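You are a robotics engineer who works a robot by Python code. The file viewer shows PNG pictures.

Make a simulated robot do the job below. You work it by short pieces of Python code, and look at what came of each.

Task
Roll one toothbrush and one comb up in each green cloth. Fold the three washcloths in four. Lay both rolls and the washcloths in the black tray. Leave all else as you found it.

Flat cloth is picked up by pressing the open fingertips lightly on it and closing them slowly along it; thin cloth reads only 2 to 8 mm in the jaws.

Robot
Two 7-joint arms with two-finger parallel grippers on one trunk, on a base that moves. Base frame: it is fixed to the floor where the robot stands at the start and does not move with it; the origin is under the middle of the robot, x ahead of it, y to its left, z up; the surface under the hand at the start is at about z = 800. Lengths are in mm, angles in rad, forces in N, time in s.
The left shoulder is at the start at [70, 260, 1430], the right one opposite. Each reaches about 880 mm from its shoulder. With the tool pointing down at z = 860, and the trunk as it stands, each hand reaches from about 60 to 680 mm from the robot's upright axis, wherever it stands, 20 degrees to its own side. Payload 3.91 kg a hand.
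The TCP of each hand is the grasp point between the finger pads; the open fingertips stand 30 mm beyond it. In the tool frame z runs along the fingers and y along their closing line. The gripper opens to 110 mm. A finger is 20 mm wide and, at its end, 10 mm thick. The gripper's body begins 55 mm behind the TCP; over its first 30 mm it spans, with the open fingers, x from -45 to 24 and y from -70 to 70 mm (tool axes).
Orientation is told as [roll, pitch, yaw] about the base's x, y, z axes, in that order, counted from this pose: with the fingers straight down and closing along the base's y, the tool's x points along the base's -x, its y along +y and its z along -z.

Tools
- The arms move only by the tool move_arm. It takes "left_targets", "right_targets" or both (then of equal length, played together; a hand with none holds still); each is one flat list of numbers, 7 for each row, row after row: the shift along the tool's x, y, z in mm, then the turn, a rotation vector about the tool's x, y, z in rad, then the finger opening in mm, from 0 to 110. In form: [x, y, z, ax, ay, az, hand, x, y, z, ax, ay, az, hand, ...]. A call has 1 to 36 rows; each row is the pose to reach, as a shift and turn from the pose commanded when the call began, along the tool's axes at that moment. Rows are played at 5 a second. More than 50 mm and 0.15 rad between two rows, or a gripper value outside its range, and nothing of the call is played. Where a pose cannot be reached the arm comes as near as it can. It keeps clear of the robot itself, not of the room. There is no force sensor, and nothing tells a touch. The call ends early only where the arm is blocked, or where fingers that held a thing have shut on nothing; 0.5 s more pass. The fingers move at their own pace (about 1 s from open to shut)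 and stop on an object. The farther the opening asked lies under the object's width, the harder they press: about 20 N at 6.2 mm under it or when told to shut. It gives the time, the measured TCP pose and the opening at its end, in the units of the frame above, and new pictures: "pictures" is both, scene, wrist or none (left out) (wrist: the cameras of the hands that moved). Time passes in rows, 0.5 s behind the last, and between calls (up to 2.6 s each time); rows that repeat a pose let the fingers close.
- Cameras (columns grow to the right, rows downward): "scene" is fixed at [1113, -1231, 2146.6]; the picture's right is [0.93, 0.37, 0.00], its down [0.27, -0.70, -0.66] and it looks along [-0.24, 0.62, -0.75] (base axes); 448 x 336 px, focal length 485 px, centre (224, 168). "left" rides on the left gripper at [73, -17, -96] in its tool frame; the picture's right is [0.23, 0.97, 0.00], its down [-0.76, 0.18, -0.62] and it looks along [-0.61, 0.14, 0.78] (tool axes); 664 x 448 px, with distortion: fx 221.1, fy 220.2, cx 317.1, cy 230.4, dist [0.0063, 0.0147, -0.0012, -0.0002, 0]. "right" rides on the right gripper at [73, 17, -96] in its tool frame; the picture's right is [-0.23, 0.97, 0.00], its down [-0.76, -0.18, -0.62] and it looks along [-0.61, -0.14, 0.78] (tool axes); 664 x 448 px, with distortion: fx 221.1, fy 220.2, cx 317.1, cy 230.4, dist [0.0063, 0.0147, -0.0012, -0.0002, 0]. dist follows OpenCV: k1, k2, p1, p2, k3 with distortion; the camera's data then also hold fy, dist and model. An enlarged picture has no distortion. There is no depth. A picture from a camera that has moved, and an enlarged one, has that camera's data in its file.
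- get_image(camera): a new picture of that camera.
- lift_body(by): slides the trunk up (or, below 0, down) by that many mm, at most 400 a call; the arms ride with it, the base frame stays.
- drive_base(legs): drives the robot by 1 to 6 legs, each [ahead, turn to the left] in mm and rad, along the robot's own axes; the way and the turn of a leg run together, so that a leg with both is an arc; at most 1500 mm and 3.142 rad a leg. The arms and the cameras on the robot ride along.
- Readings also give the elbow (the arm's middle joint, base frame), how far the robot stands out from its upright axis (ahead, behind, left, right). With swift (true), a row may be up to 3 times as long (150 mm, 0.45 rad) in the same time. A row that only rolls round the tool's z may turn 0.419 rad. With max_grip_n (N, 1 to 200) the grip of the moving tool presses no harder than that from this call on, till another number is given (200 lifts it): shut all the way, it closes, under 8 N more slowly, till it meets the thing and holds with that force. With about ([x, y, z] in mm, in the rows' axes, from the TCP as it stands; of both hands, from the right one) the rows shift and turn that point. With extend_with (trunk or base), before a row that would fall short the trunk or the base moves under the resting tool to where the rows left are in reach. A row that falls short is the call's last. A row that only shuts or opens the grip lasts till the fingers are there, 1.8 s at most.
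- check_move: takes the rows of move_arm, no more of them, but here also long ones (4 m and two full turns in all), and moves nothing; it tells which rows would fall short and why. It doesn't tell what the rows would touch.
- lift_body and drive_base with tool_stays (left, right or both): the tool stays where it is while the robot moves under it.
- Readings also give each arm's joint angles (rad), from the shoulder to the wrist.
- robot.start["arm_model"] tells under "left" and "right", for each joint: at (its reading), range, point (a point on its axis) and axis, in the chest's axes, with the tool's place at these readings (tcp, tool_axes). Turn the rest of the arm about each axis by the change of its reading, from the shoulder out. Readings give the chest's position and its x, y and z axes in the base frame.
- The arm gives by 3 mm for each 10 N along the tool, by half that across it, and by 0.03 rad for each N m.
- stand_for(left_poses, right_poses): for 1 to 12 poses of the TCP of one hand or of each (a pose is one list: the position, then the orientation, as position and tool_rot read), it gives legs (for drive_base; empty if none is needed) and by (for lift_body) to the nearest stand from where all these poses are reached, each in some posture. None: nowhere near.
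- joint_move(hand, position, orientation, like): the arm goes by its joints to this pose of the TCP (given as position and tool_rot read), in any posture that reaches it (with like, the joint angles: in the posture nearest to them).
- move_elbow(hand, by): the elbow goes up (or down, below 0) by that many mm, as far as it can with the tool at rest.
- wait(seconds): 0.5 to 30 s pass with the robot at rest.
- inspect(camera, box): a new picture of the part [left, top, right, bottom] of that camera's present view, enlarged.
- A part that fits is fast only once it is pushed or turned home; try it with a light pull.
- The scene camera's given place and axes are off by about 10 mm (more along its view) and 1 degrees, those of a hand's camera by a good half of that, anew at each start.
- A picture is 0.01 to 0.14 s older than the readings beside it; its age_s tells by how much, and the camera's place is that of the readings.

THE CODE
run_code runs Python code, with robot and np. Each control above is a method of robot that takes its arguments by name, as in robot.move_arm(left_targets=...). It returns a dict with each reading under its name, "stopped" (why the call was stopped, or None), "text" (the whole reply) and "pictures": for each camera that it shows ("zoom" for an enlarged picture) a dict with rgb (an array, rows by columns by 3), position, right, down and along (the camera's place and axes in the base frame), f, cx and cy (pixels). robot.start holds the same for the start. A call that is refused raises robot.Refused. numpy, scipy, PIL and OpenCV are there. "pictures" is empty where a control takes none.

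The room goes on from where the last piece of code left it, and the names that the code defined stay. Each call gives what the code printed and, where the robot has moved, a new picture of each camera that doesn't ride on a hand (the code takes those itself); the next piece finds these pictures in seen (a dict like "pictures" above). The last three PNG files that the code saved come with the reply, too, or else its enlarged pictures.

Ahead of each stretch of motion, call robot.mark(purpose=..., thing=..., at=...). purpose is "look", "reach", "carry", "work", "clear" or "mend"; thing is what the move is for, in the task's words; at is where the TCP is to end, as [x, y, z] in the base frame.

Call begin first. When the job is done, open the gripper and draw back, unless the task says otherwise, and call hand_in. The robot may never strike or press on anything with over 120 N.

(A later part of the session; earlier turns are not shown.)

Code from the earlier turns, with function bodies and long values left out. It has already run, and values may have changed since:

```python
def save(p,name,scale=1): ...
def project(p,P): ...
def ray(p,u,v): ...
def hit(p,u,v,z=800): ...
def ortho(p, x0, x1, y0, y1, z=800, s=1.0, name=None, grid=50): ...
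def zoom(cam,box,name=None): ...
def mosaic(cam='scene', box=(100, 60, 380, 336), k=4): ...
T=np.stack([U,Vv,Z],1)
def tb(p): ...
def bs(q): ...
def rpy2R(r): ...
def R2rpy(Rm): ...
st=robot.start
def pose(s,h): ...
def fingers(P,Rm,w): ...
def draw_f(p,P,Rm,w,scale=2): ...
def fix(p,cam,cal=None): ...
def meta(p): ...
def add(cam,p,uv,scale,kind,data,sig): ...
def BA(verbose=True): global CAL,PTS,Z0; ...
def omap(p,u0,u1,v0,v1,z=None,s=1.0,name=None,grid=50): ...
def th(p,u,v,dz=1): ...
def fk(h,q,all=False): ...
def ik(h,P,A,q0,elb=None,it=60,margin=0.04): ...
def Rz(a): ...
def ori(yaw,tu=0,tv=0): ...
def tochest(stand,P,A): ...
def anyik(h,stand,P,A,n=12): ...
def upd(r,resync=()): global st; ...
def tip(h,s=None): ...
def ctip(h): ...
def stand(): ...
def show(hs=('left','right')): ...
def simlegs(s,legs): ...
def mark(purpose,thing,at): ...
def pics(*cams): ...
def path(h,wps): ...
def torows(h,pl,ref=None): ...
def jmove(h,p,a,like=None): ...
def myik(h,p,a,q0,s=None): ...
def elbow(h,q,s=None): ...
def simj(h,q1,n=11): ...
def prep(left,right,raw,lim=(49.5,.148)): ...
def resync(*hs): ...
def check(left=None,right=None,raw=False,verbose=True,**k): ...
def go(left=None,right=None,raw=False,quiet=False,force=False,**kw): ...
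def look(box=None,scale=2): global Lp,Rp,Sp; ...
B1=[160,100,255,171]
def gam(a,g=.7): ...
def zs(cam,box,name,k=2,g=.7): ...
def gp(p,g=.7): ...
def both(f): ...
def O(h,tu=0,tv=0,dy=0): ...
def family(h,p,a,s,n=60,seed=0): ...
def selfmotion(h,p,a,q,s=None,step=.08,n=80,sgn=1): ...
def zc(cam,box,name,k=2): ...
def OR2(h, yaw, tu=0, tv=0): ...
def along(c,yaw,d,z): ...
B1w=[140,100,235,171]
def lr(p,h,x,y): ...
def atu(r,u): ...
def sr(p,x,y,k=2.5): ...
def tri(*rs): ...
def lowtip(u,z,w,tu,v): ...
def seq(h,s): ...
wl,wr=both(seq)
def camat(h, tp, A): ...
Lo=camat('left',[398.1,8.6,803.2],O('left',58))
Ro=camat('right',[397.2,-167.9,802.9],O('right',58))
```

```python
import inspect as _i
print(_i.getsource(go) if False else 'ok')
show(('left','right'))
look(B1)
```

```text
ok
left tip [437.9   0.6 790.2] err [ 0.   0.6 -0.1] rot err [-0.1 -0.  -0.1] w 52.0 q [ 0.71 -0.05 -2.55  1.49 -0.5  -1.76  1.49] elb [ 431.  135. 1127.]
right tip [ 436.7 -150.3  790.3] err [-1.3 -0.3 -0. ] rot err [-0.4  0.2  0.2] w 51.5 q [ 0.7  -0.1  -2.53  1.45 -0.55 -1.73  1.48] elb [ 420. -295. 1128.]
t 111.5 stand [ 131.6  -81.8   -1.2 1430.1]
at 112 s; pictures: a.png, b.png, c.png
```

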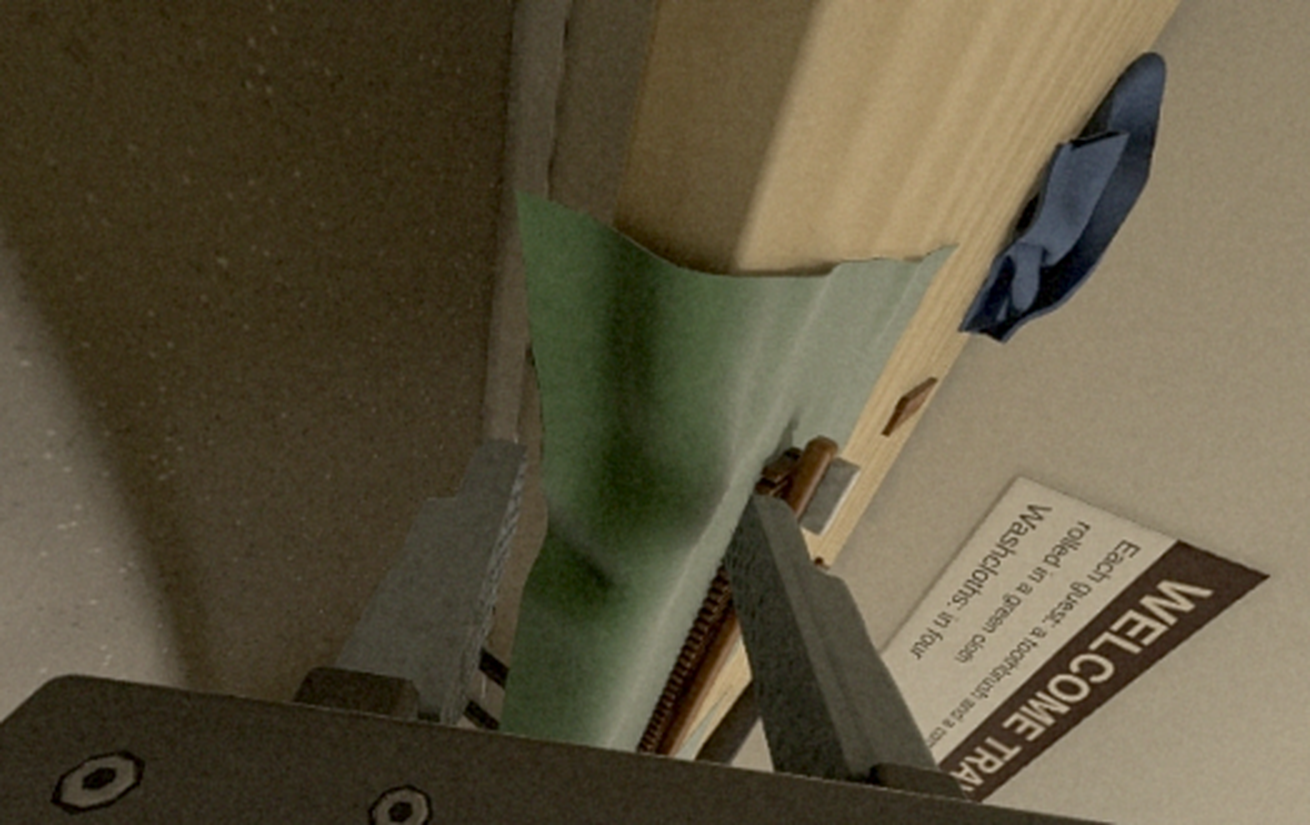

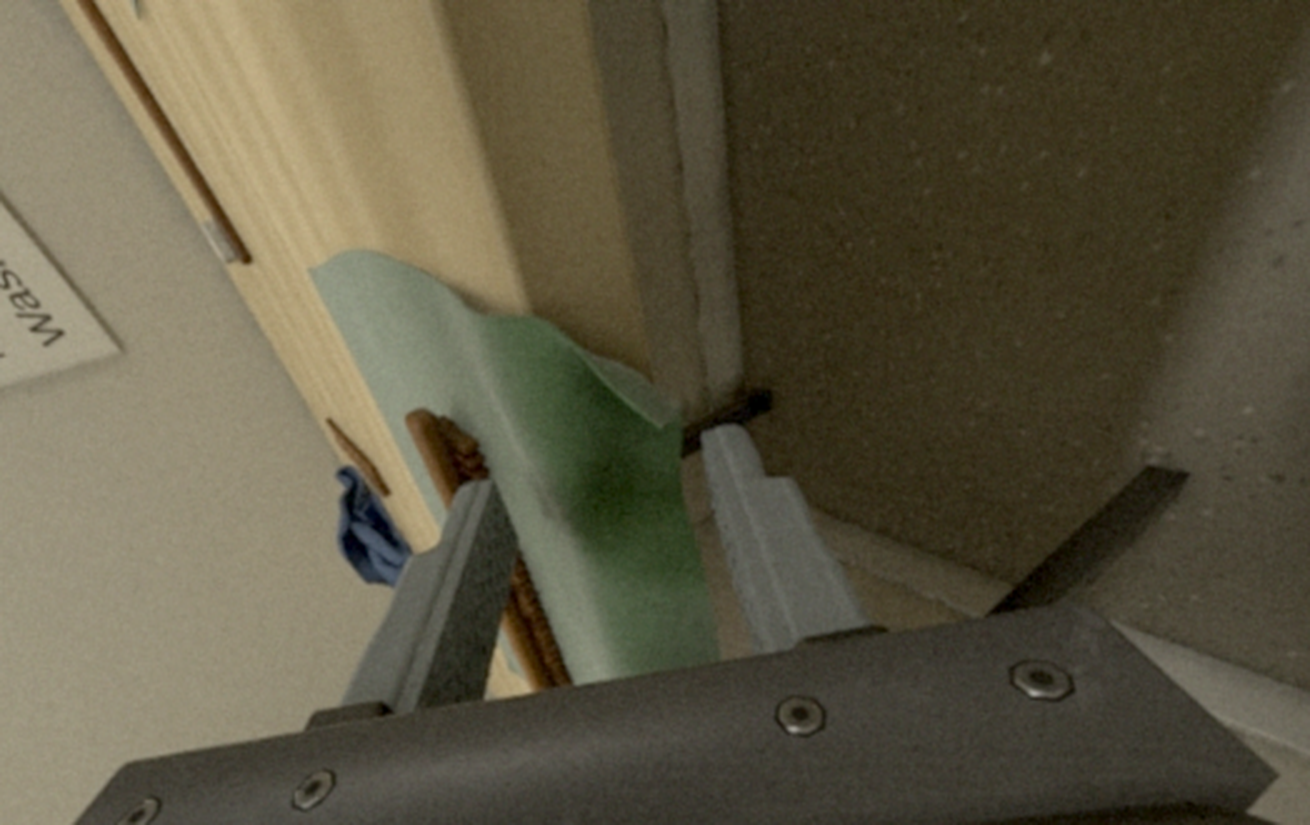

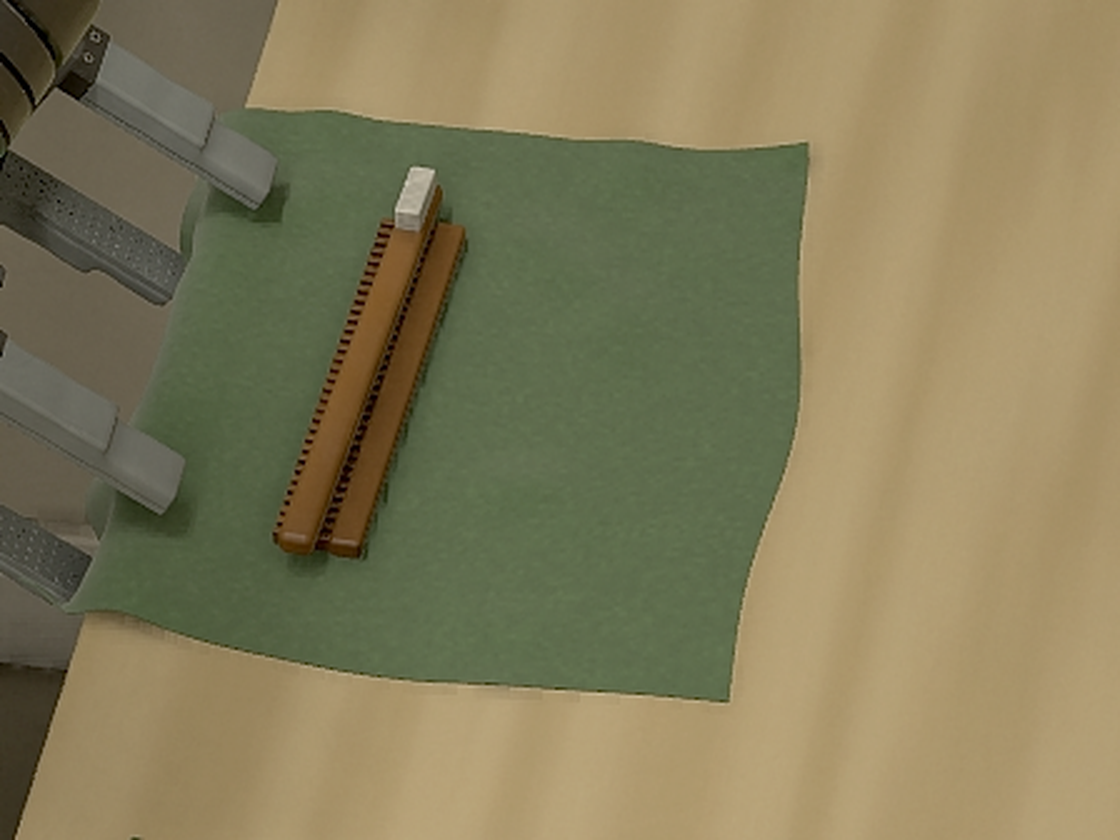

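```python
V={'left':0,'right':-150}; D={'left':22,'right':16}
def w1(h,s):
    v=V[h]
    return [((432,v,830),O(h,45),52,2),((480,v,868),O(h,28),52,2),((560,v,852),O(h,9),52,3),((594,v,818),O(h,0),52,2),((595,v,803),O(h,0),52,1),((595,v,799.7),O(h,0),52,1)]
mark('mend','green cloth',(595,0,800))
r=go(**both(w1))
show(('left','right'))
```

```text
Traceback (most recent call last):
  File "code78", line 6, in <module>
    r=go(**both(w1))
TypeError: go() argument after ** must be a mapping, not tuple
at 112 s; pictures: none, as the robot has not moved
```

```python
mark('mend','green cloth',(595,0,800))
r=go(*both(w1))
show(('left','right'))
```

```text
left tip [595.4   0.1 801.1] err [0.4 0.1 1.4] rot err [ 0.3 -0.3 -0.2] w 52.3 q [ 0.29 -0.04 -0.36  1.21 -0.67 -1.48 -0.52] elb [ 342.  148. 1077.]
right tip [ 594.1 -150.7  801.3] err [-0.9 -0.7  1.6] rot err [ 0.  -0.2  0.1] w 51.5 q [ 0.38 -0.05 -0.48  1.09 -0.85 -1.4  -0.29] elb [ 363. -313. 1091.]
t 114.5 stand [ 131.2  -81.8   -1.2 1430.3]
wall s 14.9
left tip [595.4   0.1 801.1] err [0.4 0.1 1.4] rot err [ 0.3 -0.3 -0.2] w 52.3 q [ 0.29 -0.04 -0.36  1.21 -0.67 -1.48 -0.52] elb [ 342.  148. 1077.]
right tip [ 594.1 -150.7  801.3] err [-0.9 -0.7  1.6] rot err [ 0.  -0.2  0.1] w 51.5 q [ 0.38 -0.05 -0.48  1.09 -0.85 -1.4  -0.29] elb [ 363. -313. 1091.]
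t 114.5 stand [ 131.2  -81.8   -1.2 1430.3]
at 115 s; pictures: scene
```

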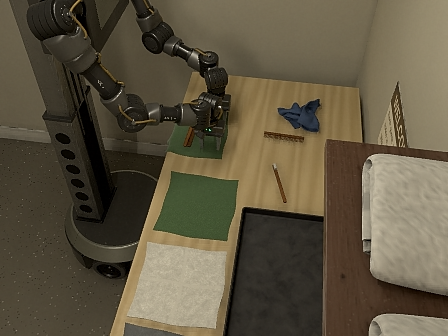

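```python
def w2(h,s):
    v=V[h]; u=595+D[h]
    return [((u,v,799.7),O(h,0),52,3),((u,v,806),O(h,0),52,1),((u-8,v,835),O(h,3),52,1),((560,v,865),O(h,12),52,2),((470,v,868),O(h,32),52,3),((415,v,842),O(h,48),52,2),((400,v,812),O(h,55),52,2)]
mark('mend','green cloth',(400,0,812))
r=go(*both(w2))
look(B1)
```

```text
left tip [400.1   0.1 812.1] err [0.1 0.1 0.1] rot err [-0.1 -0.5 -0.3] w 52.0 q [ 0.66 -0.02 -2.5   1.59 -0.51 -1.9   1.45] elb [ 417.  146. 1115.]
right tip [ 398.9 -150.   812.2] err [-1.1  0.   0.2] rot err [-0.1 -0.1  0.3] w 51.5 q [ 0.64 -0.05 -2.45  1.55 -0.63 -1.88  1.49] elb [ 403. -308. 1114.]
t 118.2 stand [ 131.2  -81.8   -1.2 1429.8]
wall s 9.8
at 118 s; pictures: scene, a.png, b.png, c.png
```

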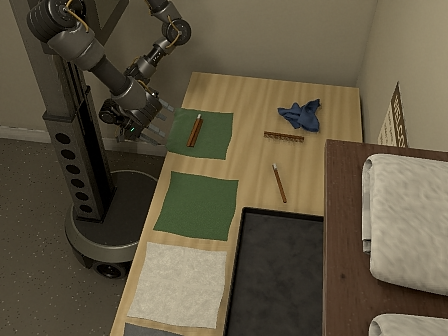

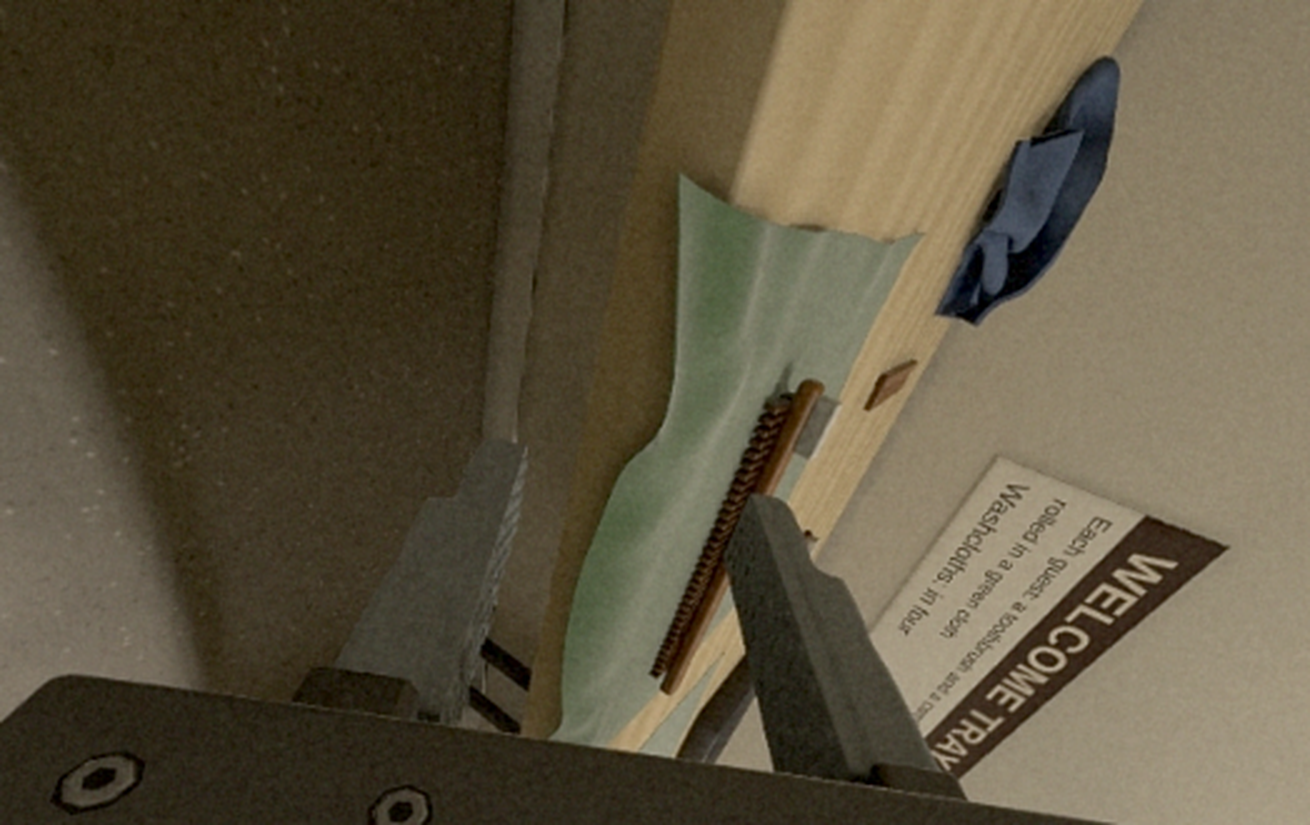

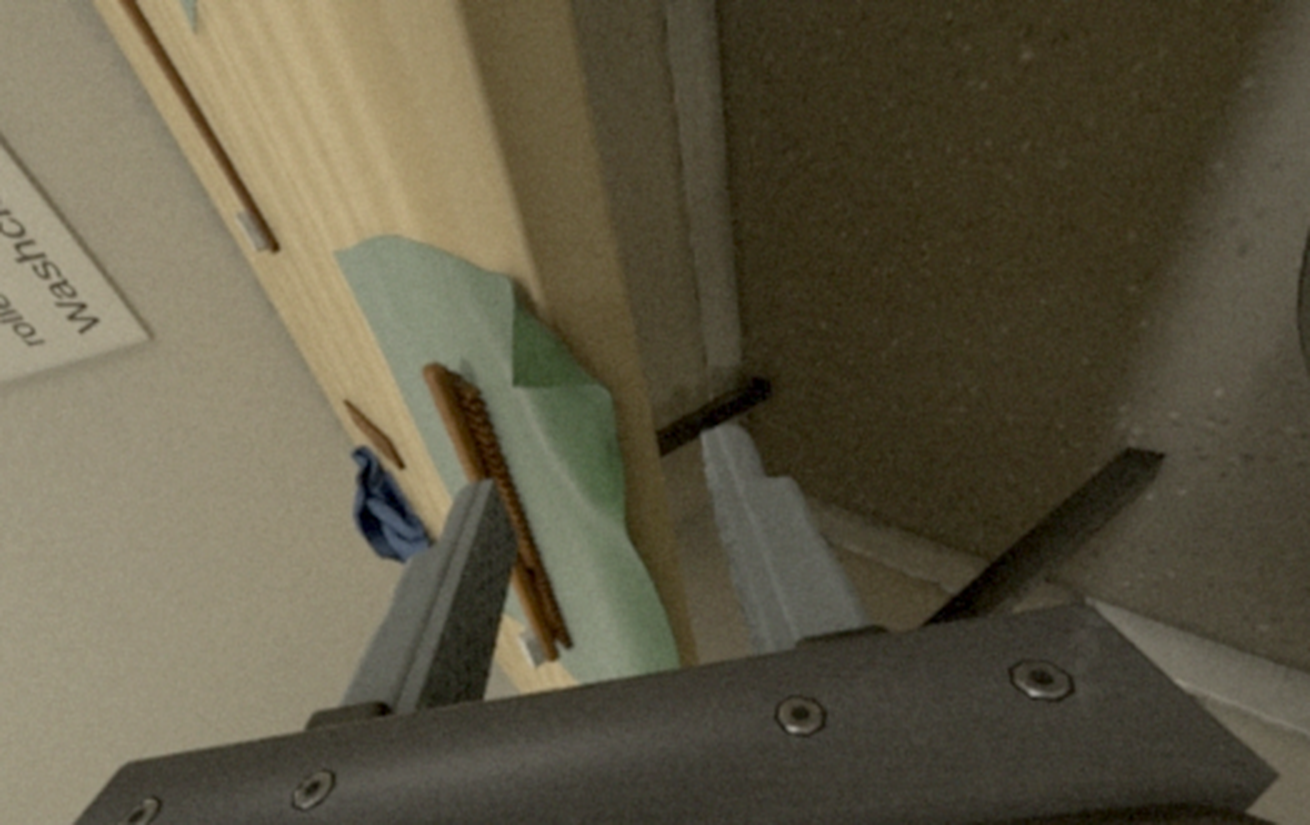

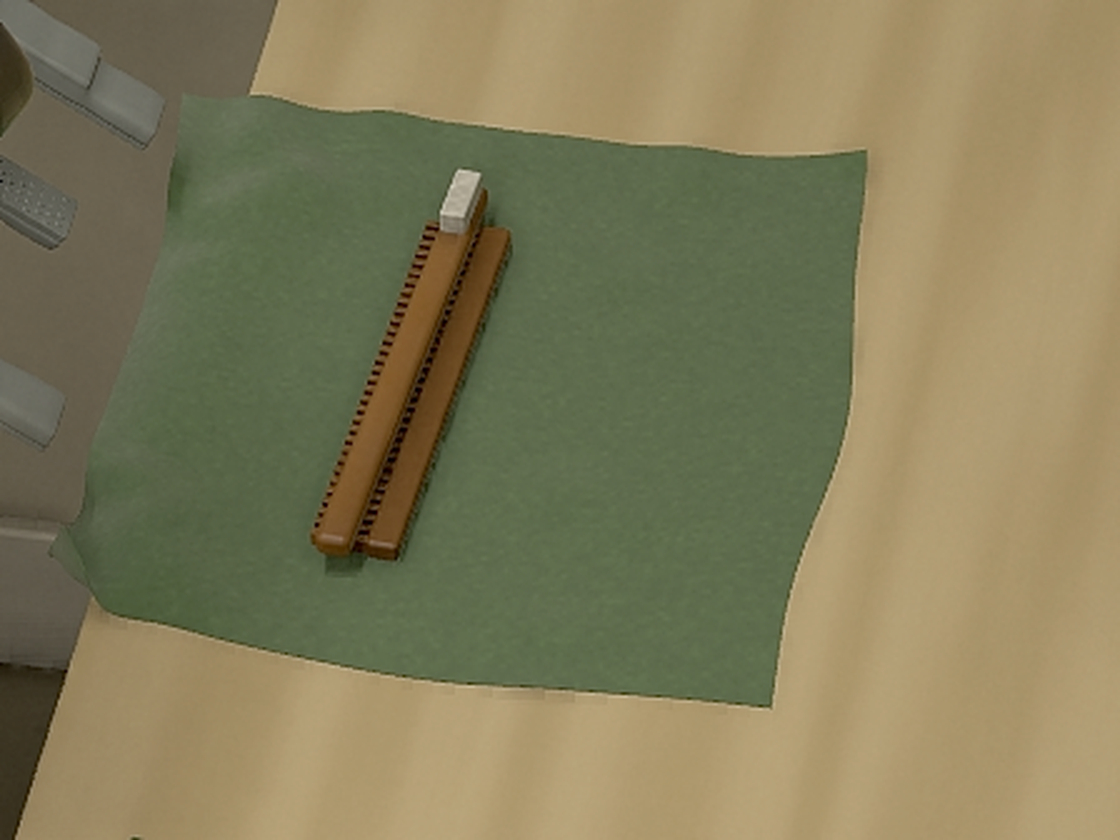

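```python
print(sr(Sp,183,95))
def curve_tri(r,others):
    best=None
    for a,b in zip(others[:-1],others[1:]):
        for t in np.linspace(0,1,21):
            o=a[0]; d=a[1]*(1-t)+b[1]*t; d=d/np.linalg.norm(d)
            n=np.cross(r[1],d); e=abs((o-r[0])@n)/np.linalg.norm(n)
            if best is None or e<best[0]: best=(e,(o,d))
    return tri(r,best[1])
SE=[sr(Sp,*p) for p in [(183,95),(172,170),(165,230),(148,290),(120,370),(92,450),(82,495),(78,520)]]
for p in [(680,175),(678,300),(672,400),(660,440),(625,470),(595,530),(570,600),(562,700)]:
    print('L',p,curve_tri(lr(Lp,'left',*p),SE))
for p in [(610,395),(620,460),(626,520),(650,575),(672,630)]:
    print('R',p,curve_tri(lr(Rp,'right',*p),SE))
print('corner',tri(lr(Rp,'right',513,386),sr(Sp,50,550)),tri(lr(Rp,'right',513,386),sr(Sp,63,532)))
```

```text
(array([  822.2 , -1449.23,  2150.64]), array([-0.2 ,  0.73, -0.65]))
L (680, 175) (array([410.8,  64.6, 795.6]), [1.0, 1.0])
L (678, 300) (array([413.8,  44.5, 801.6]), [0.0, 0.0])
L (672, 400) (array([417. ,  22.7, 805.4]), [0.2, 0.2])
L (660, 440) (array([418.1,  11.6, 805. ]), [0.0, 0.0])
L (625, 470) (array([418.7,  -1.4, 797. ]), [0.1, 0.1])
L (595, 530) (array([418.7, -24.6, 792.4]), [0.0, 0.0])
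L (570, 600) (array([417.8, -55.1, 789.9]), [0.1, 0.1])
L (562, 700) (array([ 418.5, -104.1,  796.6]), [0.2, 0.2])
R (610, 395) (array([ 421.1, -158.9,  795.3]), [5.4, 5.4])
R (620, 460) (array([ 419.5, -143.8,  794.2]), [0.1, 0.1])
R (626, 520) (array([ 418.9, -124.1,  797.8]), [0.0, 0.0])
R (650, 575) (array([418. , -99.6, 794.5]), [0.2, 0.2])
R (672, 630) (array([417.5, -70.2, 791.2]), [0.3, 0.3])
corner (array([ 419.8, -179.6,  815.6]), [4.5, 4.5]) (array([ 423. , -176.3,  816.6]), [1.3, 1.3])
at 118 s; pictures: none, as the robot has not moved
```

```python
V={'left':-2,'right':-141}
print(lowtip(432,783,30,55,0))
def w3(h,s):
    v=V[h]; A=O(h,55)
    return [(lowtip(408,782,34,55,v),A,34,2),(lowtip(431.5,782,30,55,v),A,30,2),(lowtip(430,787,26,55,v),A,26,1),(lowtip(428.5,791,18,55,v),A,18,1),(lowtip(428.5,795,8,55,v),A,8,1),(lowtip(429.5,798,0,55,v),A,0,1),(lowtip(429.5,798,0,55,v),A,0,1)]
mark('reach','green cloth',(430,-2,798))
r=go(*both(w3))
look(B1)
```

```text
[np.float64(440.6036465452657), 0, np.float64(795.2872806643348)]
left tip [430.9  -1.7 799.8] err [1.4 0.3 1.8] rot err [-0.2 -0.5 -0.3] w 3.1 q [ 0.7  -0.04 -2.52  1.53 -0.5  -1.8   1.47] elb [ 430.  139. 1125.]
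right tip [ 428.2 -141.2  798.4] err [-1.3 -0.2  0.4] rot err [-0.2 -0.   0.1] w 1.8 q [ 0.68 -0.09 -2.47  1.47 -0.63 -1.77  1.5 ] elb [ 413. -294. 1123.]
t 120.2 stand [ 131.4  -81.9   -1.2 1429.7]
wall s 9.0
at 120 s; pictures: scene, a.png, b.png, c.png
```

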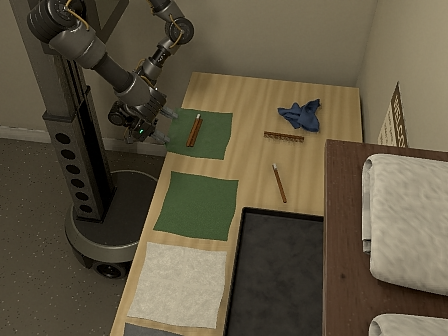

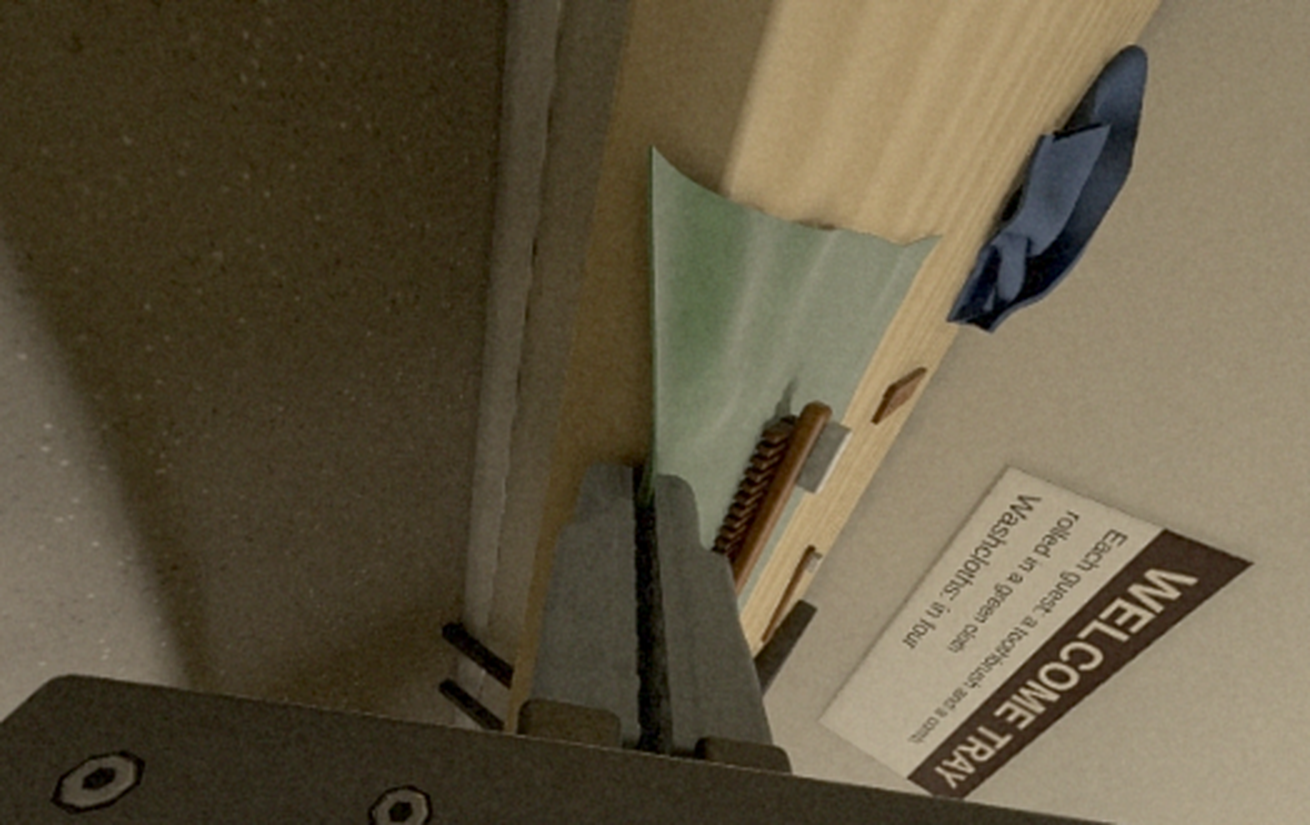

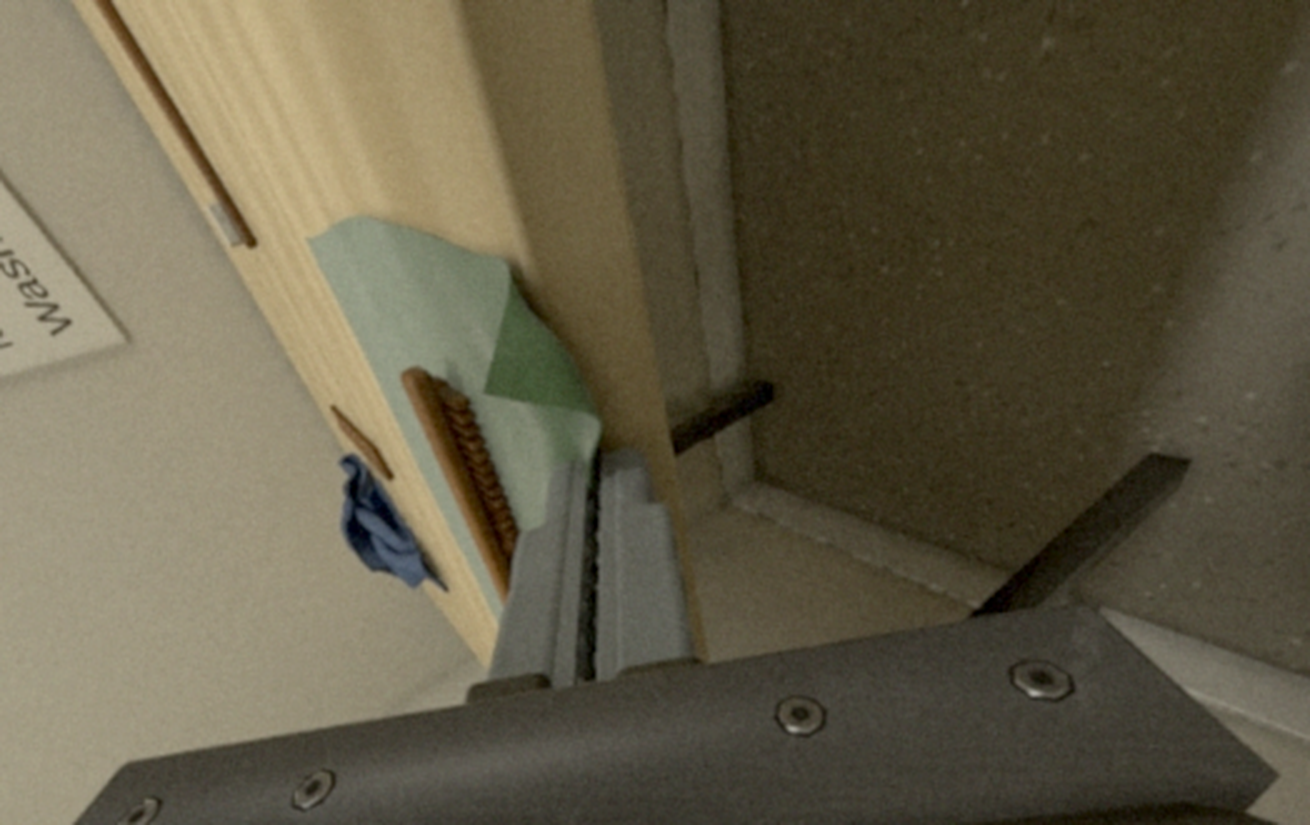

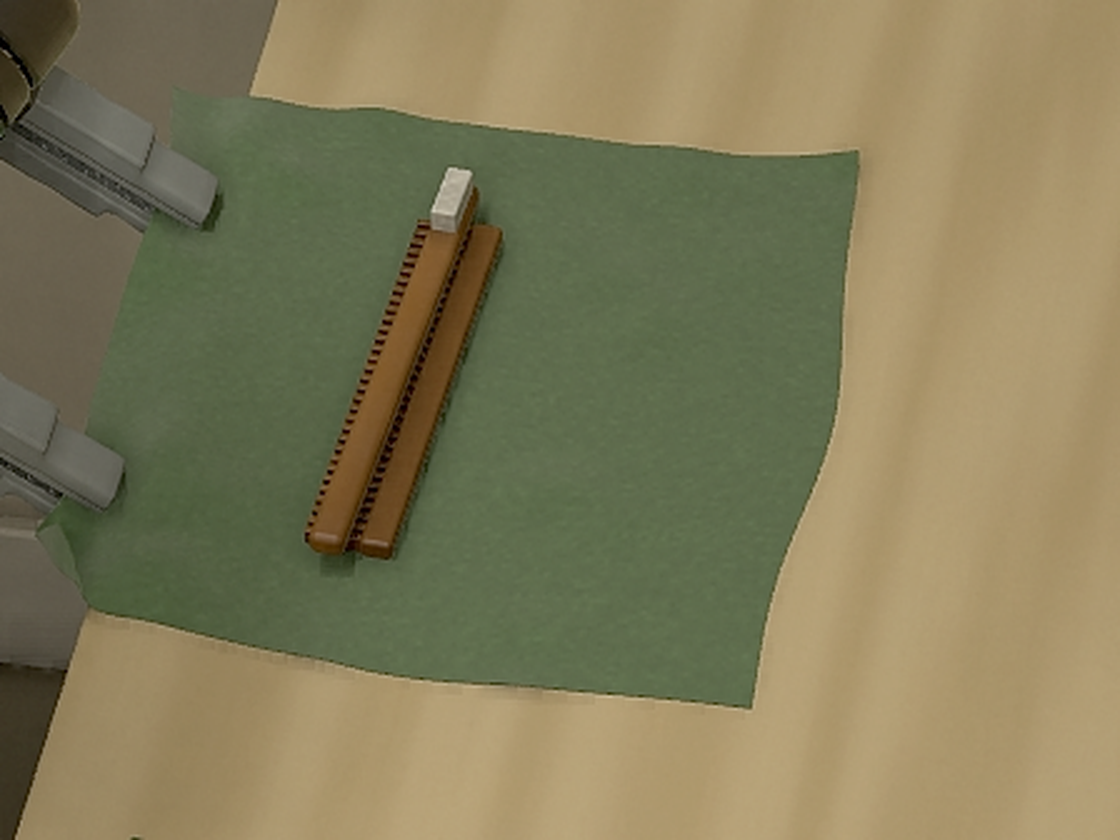

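```python
def sp(x,y,z):
    o,d=sr(Sp,x,y); return (o+d*(z-o[2])/d[2]).round(1)
for n,p in dict(cRL=(419,221,808),cFL=(503,228,809),cRR=(306,540,808),cFR=(392,548,809),head=(460,170,825),tailb=(325,540,817),fl=(858,152,801),fr=(752,709,801)).items(): print(n,sp(*p))
def w4(h,s):
    v=V[h]; du=0 if h=='left' else -7
    return [((434,v,815),O(h,52),0,1),((450+du*.3,v,843),O(h,42),0,2),((480+du*.6,v,864),O(h,26),0,2),((517+du,v,868),O(h,8),0,3),((547+du,v,850),O(h,-6),0,2),((559+du,v,820),O(h,-12),0,2)]
print(check(*both(w4)))
```

```text
cRL [509.   -2.9 808. ]
cFL [538.7  -3.1 809. ]
cRR [ 500.4 -161.4  808. ]
cFR [ 529.3 -161.7  809. ]
head [522.3   6.6 825. ]
tailb [ 508.7 -169.1  817. ]
fl [654.2  63.7 801. ]
fr [ 655.4 -207.9  801. ]
12 rows: left hand would fall short: row 10 (row 10: the arm would meet the robot's body; short by 10.0 mm and 0.052 rad; another posture of the arm reaches the last pose; with extend_with the robot looks for a place from which the rows are in reach)
right hand would fall short: row 9, 11, 12 (row 9: the arm would meet the robot's body; short by 9.0 mm and 0.052 rad; another posture of the arm reaches the last pose; with extend_with the robot looks for a place from which the rows are in reach)
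False
at 120 s; pictures: scene
```

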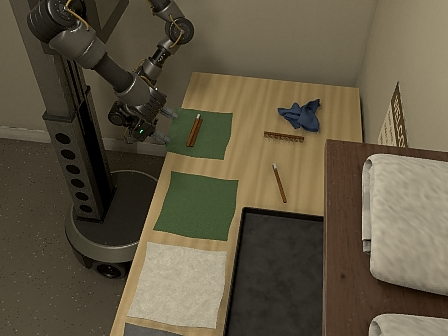

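```python
am=robot.start['arm_model']
for j in am['left']['joints'] if 'joints' in am['left'] else am['left']: print(j)
print({k:v for k,v in am['left'].items() if k!='joints'})
for te,tv in [(0,0),(5,0),(-5,8),(-10,12),(-10,-12),(-20,-15)]:
    def w4(h,s):
        v=V[h]; du=0 if h=='left' else -8
        T=lambda f:(55+(te-55)*f, -s*tv*f)
        return [((434,v,815),O(h,*T(.04)),0,1),((450+du*.3,v,843),O(h,*T(.2)),0,2),((480+du*.6,v,864),O(h,*T(.43)),0,2),((517+du,v,868),O(h,*T(.7)),0,3),((547+du,v,850),O(h,*T(.9)),0,2),((559+du,v,820),O(h,*T(1)),0,2)]
    print(te,tv,check(*both(w4)))
```

```text
at
range
point
axis
slides
tcp
tool_axes
{'at': [1.46328, 0.67701, -1.83713, 1.5146, -1.23447, -0.06597, 2.40873], 'range': [[-1.15192, 2.96706], [-0.40143, 2.56563], [-2.56563, 2.56563], [0.03491, 2.51327], [-1.46608, 1.46608], [-2.00713, 2.00713], [-3.00197, 3.00197]], 'point': [[69.7, 187.6, 0.1], [69.7, 260.0, 0.1], [157.7, 331.1, -9.4], [380.8, 473.7, -41.6], [546.5, 328.3, -120.3], [542.7, 325.0, -197.7], [542.7, 325.1, -252.7]], 'axis': [[0.0, -1.0, -0.0001], [0.1071, -0.0001, 0.9942], [-0.775, -0.6264, 0.0834], [-0.2673, 0.2053, -0.9415], [-0.7417, -0.6676, 0.065], [-0.6689, 0.7433, 0.0014], [0.0002, -0.0017, 1.0]], 'slides': [False, False, False, False, False, False, False], 'tcp': [542.7, 325.4, -387.7], 'tool_axes': [[-1.0, 0.0001, 0.0002], [0.0001, 1.0, 0.0017], [-0.0002, 0.0017, -1.0]]}
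12 rows: every row is in reach
0 0 True
12 rows: every row is in reach
5 0 True
12 rows: every row is in reach
-5 8 True
12 rows: every row is in reach
-10 12 True
12 rows: left hand would fall short: row 8, 9, 10, 11, 12 (row 8: the arm would meet the other arm; short by 13.0 mm and 0.087 rad; another posture of the arm reaches the last pose; with extend_with the robot looks for a place from which the rows are in reach)
right hand would fall short: row 11, 12 (row 11: the arm would meet the robot's body; short by 8.0 mm and 0.035 rad; another posture of the arm reaches the last pose; with extend_with the robot looks for a place from which the rows are in reach)
-10 -12 False
13 rows: left hand would fall short: row 8, 13 (row 8: the arm would meet the robot's body; short by 7.0 mm and 0.052 rad; the last pose is in reach with the trunk moved by -50.0 mm; with extend_with the robot looks for a place from which the rows are in reach)
right hand would fall short: row 8, 9, 10, 11, 12, 13 (row 8: the arm would meet the other arm; short by 14.0 mm and 0.105 rad; another posture of the arm reaches the last pose; with extend_with the robot looks for a place from which the rows are in reach)
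-20 -15 False
at 120 s; pictures: scene
```

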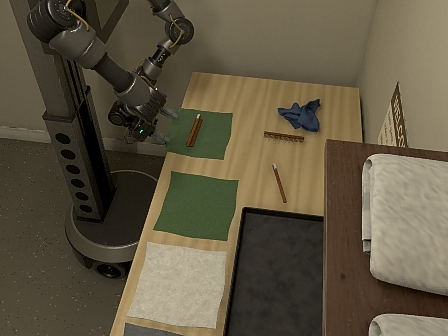

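```python
def w4(h,s):
    v=V[h]; du=0 if h=='left' else -7
    return [((435,v,816),O(h,53),0,1),((451+du*.3,v,843),O(h,44),0,2),((481+du*.6,v,864),O(h,30),0,2),((518+du,v,868),O(h,15),0,2),((548+du,v,848),O(h,4),0,2),((561+du,v,813),O(h,-1),0,3)]
mark('work','green cloth',(561,-2,813))
r=go(*both(w4))
look(B1)
```

```text
left tip [561.2  -2.5 813.8] err [ 0.2 -0.5  0.8] rot err [ 0.1 -0.1 -0.1] w 1.8 q [ 0.19 -0.07 -0.3   1.37 -0.7  -1.59 -0.55] elb [ 305.  138. 1065.]
right tip [ 552.6 -142.1  813.4] err [-1.4 -1.1  0.4] rot err [-0.2 -0.  -0. ] w 1.8 q [ 0.25 -0.09 -0.39  1.27 -0.89 -1.55 -0.3 ] elb [ 319. -299. 1073.]
t 123.3 stand [ 131.   -82.1   -1.2 1429.7]
wall s 22.8
at 124 s; pictures: scene, a.png, b.png, c.png
```

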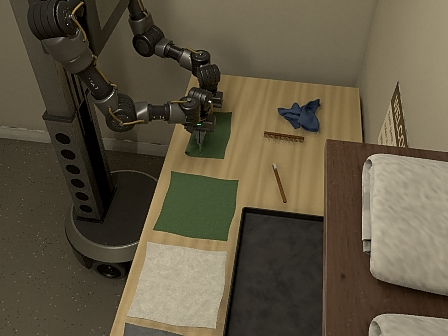

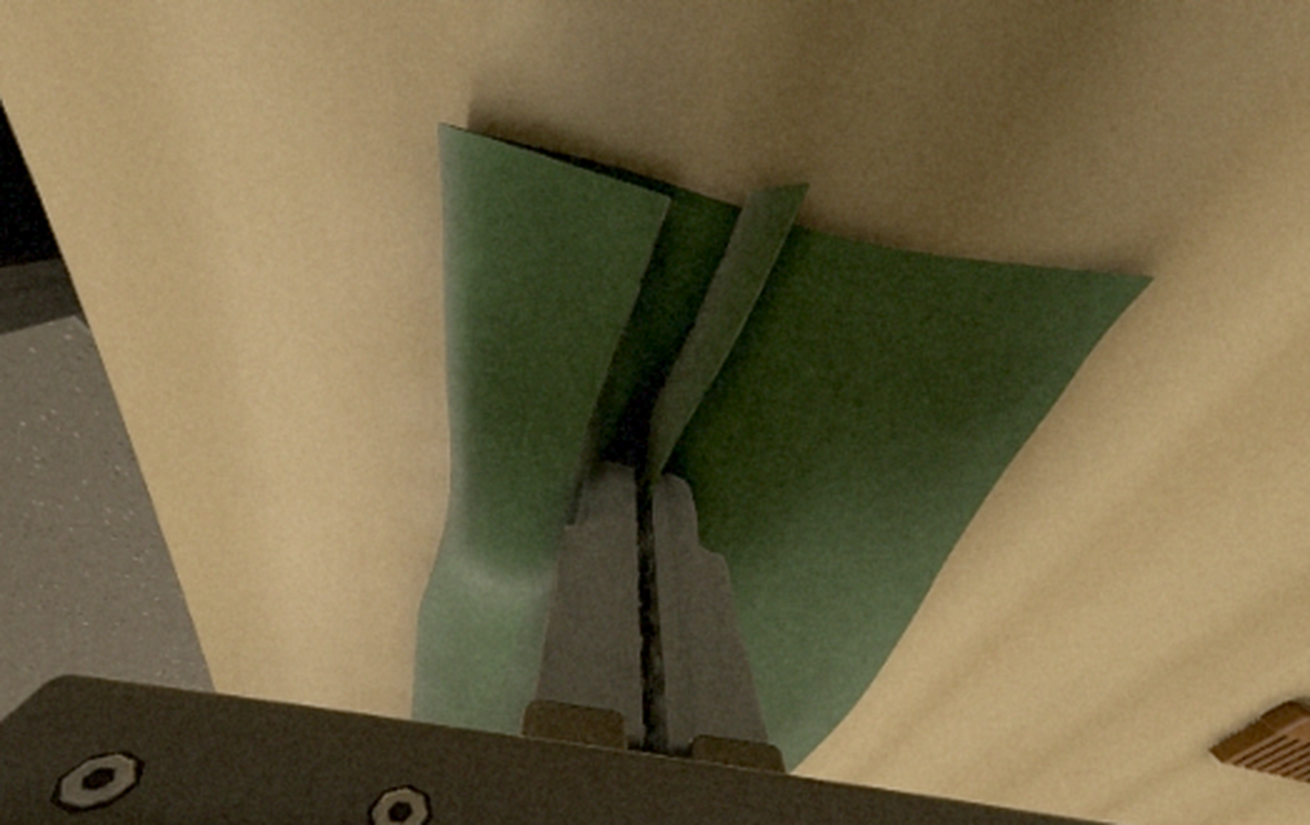

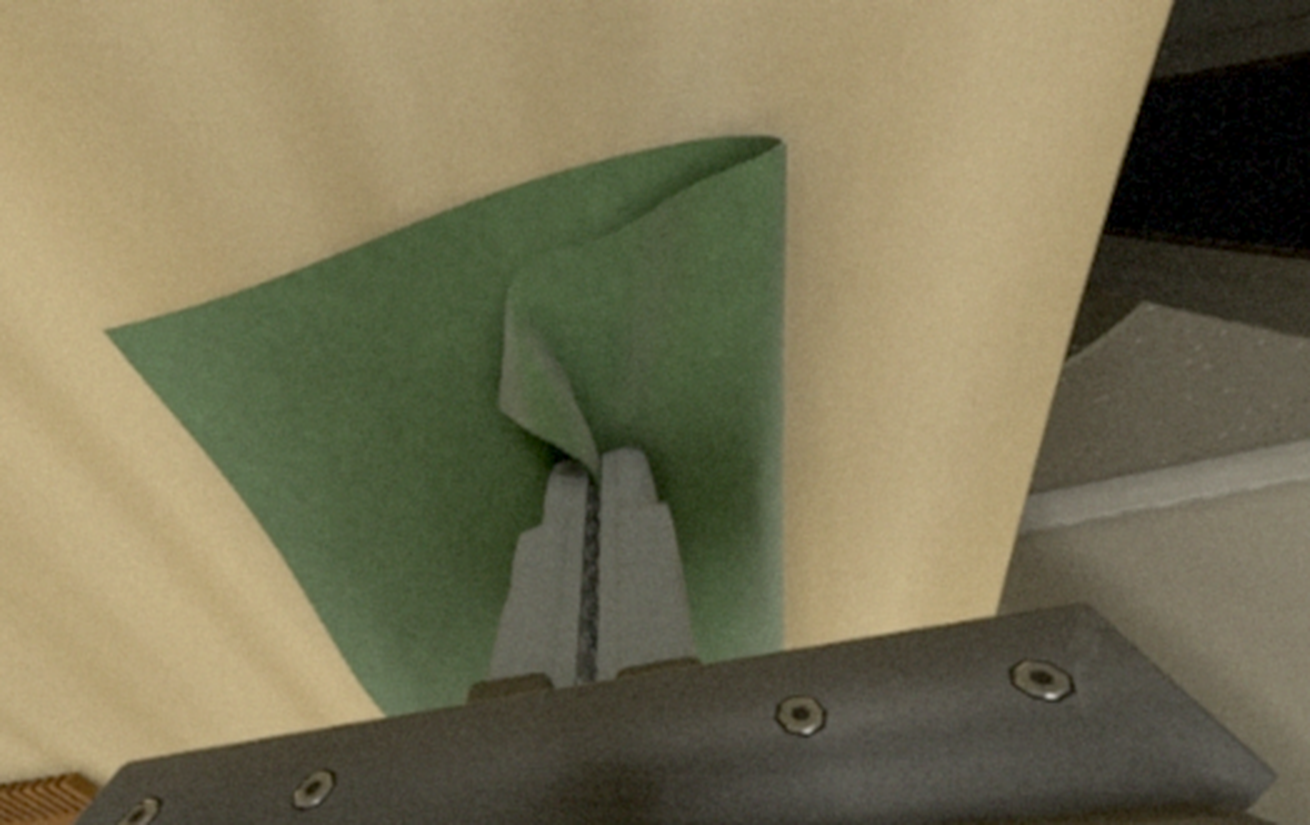

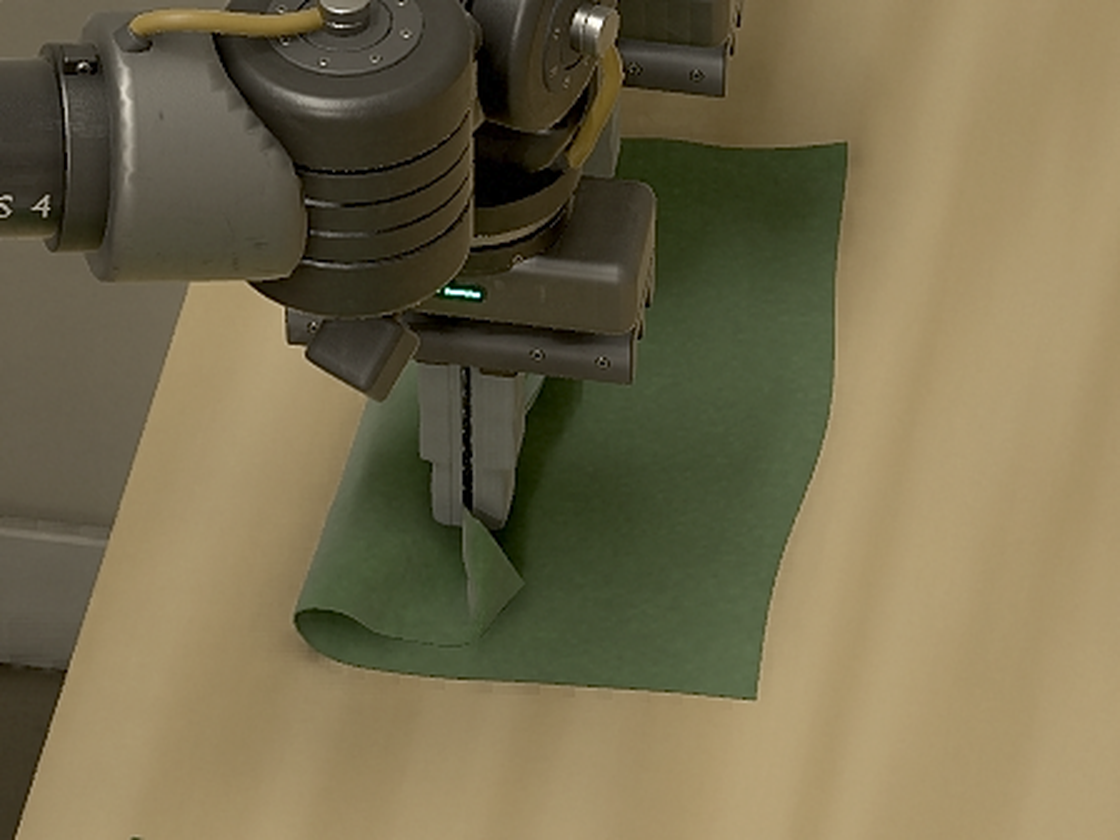

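```python
print(O('left',0),O('left',30),O('left',0,20))
```

```text
[[-0.  1.  0.]
 [ 1.  0.  0.]
 [ 0.  0. -1.]] [[-0.    0.87  0.5 ]
 [ 1.    0.    0.  ]
 [-0.    0.5  -0.87]] [[-0.    1.    0.  ]
 [ 0.94  0.    0.34]
 [ 0.34  0.   -0.94]]
at 124 s; pictures: none, as the robot has not moved
```

```python
SG={'left':1,'right':-1}
def RV(t):
    c,s=np.cos(np.radians(t)),np.sin(np.radians(t)); return np.array([[c,0,-s],[0,1,0],[s,0,c]])
def OL(h,t,lean=0,yaw=0):
    c,s=np.cos(np.radians(yaw)),np.sin(np.radians(yaw))
    return np.array([[c,-s,0],[s,c,0],[0,0,1]])@RV(t)@O(h,0,-SG[h]*lean)
def at(C,t,dep):
    return (C[0]+dep*np.sin(np.radians(t)),C[1],C[2]-dep*np.cos(np.radians(t)))
import io,contextlib,re,time
def chk(l=None,r=None,**k):
    b=io.StringIO()
    with contextlib.redirect_stdout(b): ok=check(l,r,**k)
    return ok,b.getvalue().strip()
t0=time.time()
for cu in (520,570):
  for lean in (10,25):
    for h in ('left','right'):
        C=(cu,-76+SG[h]*42,850)
        # park the other hand outward
        o='right' if h=='left' else 'left'
        ts=[0,15,30,45,60,68,75,60,45,30,15,0,-8,-16,-24,-32]
        wp=[(at(C,t,12),OL(h,t,lean),40,1 if i else 3) for i,t in enumerate(ts)]
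        Co=(cu,-76+SG[o]*42,850)
        wo=[(at(Co,20,12),OL(o,20,lean),40,1 if i else 3) for i,t in enumerate(ts)]
        ok,tx=chk(*( (wp,wo) if h=='left' else (wo,wp)))
        print(cu,lean,h,ok,tx[:330].replace('\n',' | '))
print(time.time()-t0)
```

```text
520 10 left False 36 rows: left hand would fall short: row 33, 34, 35, 36 (row 33: the arm would meet the robot's body; short by 2.0 mm and 0.14 rad; another posture of the arm reaches the last pose; with extend_with the robot looks for a place from which the rows are in reach)
520 10 right False 36 rows: right hand would fall short: row 4, 5, 32 (row 4: the arm would meet the robot's body; short by 5.0 mm and 0.017 rad; another posture of the arm reaches the last pose; with extend_with the robot looks for a place from which the rows are in reach)
520 25 left True 38 rows: every row is in reach
520 25 right True 38 rows: every row is in reach
570 10 left False 36 rows: left hand would fall short: row 33 (row 33: the arm would meet the robot's body; short by 3.0 mm and 0.14 rad; another posture of the arm reaches the last pose; with extend_with the robot looks for a place from which the rows are in reach)
570 10 right False 36 rows: right hand would fall short: row 34 (row 34: the arm would meet the robot's body; short by 1.0 mm and 0.087 rad; another posture of the arm reaches the last pose; with extend_with the robot looks for a place from which the rows are in reach)
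570 25 left True 38 rows: every row is in reach
570 25 right True 38 rows: every row is in reach
8.105277061462402
at 124 s; pictures: scene
```

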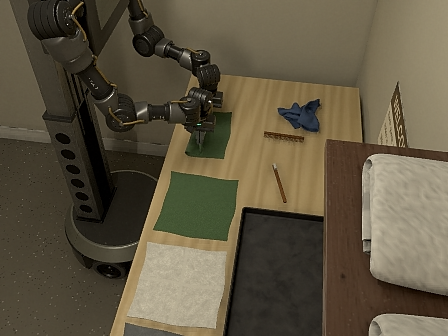

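```python
YW=-3
L=[((567,-2,816),O('left',0),16,2),((574,-2,836),O('left',2),34,1),((565,-8,865),OL('left',12,8),50,2),((520,-20,880),OL('left',35,18),56,3),((475,-28,872),OL('left',58,25),56,3)]
R=[((560,-141,816),O('right',0),16,2),((567,-141,836),O('right',2),34,1),((556,-134,852),OL('right',3,6),50,2),((526,-124,850),OL('right',4,12,YW),54,3),((517,-121,836),OL('right',4,12,YW),54,3)]
mark('reach','green cloth',(517,-121,836))
r=go(L,R)
look(B1)
```

```text
13 rows: right hand would fall short: row 7, 8, 9, 10, 11 (row 7: the arm would meet the robot's body; short by 9.0 mm and 0.035 rad; another posture of the arm reaches the last pose; with extend_with the robot looks for a place from which the rows are in reach)
Traceback (most recent call last):
  File "code88", line 5, in <module>
    r=go(L,R)
  File "code25", line 16, in go
    check(pls.get('left'),pls.get('right'),True); raise RuntimeError('not in reach, nothing moved')
                                                  ^^^^^^^^^^^^^^^^^^^^^^^^^^^^^^^^^^^^^^^^^^^^^^^^^
RuntimeError: not in reach, nothing moved
at 124 s; pictures: scene
```

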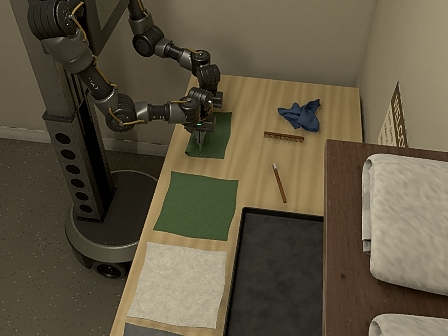

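```python
for ln,tl in [(15,5),(18,5),(22,5),(25,5)]:
    R=[((560,-141,816),O('right',0),16,2),((567,-141,836),OL('right',3,4),34,1),((556,-134,852),OL('right',6,ln*.7),50,2),((526,-124,850),OL('right',tl+2,ln,YW),54,3),((517,-121,836),OL('right',tl,ln,YW),54,3)]
    R2=R+[((517,-120,806),OL('right',tl,ln,YW),54,3),(at((520,-120,850),-10,5),OL('right',-10,ln,YW),30,4),(at((520,-120,850),-25,5),OL('right',-25,ln,YW),30,3)]
    L2=L+[(L[-1][0],L[-1][1],56,k) for k in (3,4,3)]
    print(ln,tl,chk(L2,R2))
```

```text
15 5 (True, '23 rows: every row is in reach')
18 5 (True, '23 rows: every row is in reach')
22 5 (True, '23 rows: every row is in reach')
25 5 (True, '23 rows: every row is in reach')
at 124 s; pictures: scene
```

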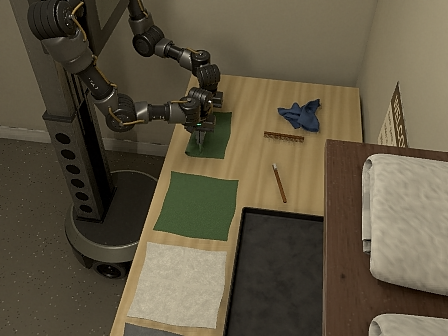

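```python
ln,tl=15,5
R=[((560,-141,816),O('right',0),16,2),((567,-141,836),OL('right',3,4),34,1),((556,-134,852),OL('right',6,ln*.7),50,2),((526,-124,850),OL('right',tl+2,ln,YW),54,3),((517,-121,836),OL('right',tl,ln,YW),54,3)]
mark('reach','green cloth',(517,-121,836))
r=go(L,R)
look(B1)
```

```text
left tip [475.  -27.9 872.5] err [-0.   0.1  0.5] rot err [ 0.1 -0.2 -0.2] w 55.6 q [-0.06  0.47 -1.34  1.78  0.77 -0.36 -1.07] elb [ 197.  320. 1078.]
right tip [ 515.3 -121.2  836.5] err [-1.7 -0.2  0.5] rot err [0.1 0.2 0.1] w 53.8 q [ 0.03 -0.12 -0.2   1.58 -1.01 -1.42 -0.34] elb [ 237. -294. 1056.]
t 126.8 stand [ 131.5  -81.7   -1.2 1429.7]
wall s 8.1
at 127 s; pictures: scene, a.png, b.png, c.png
```

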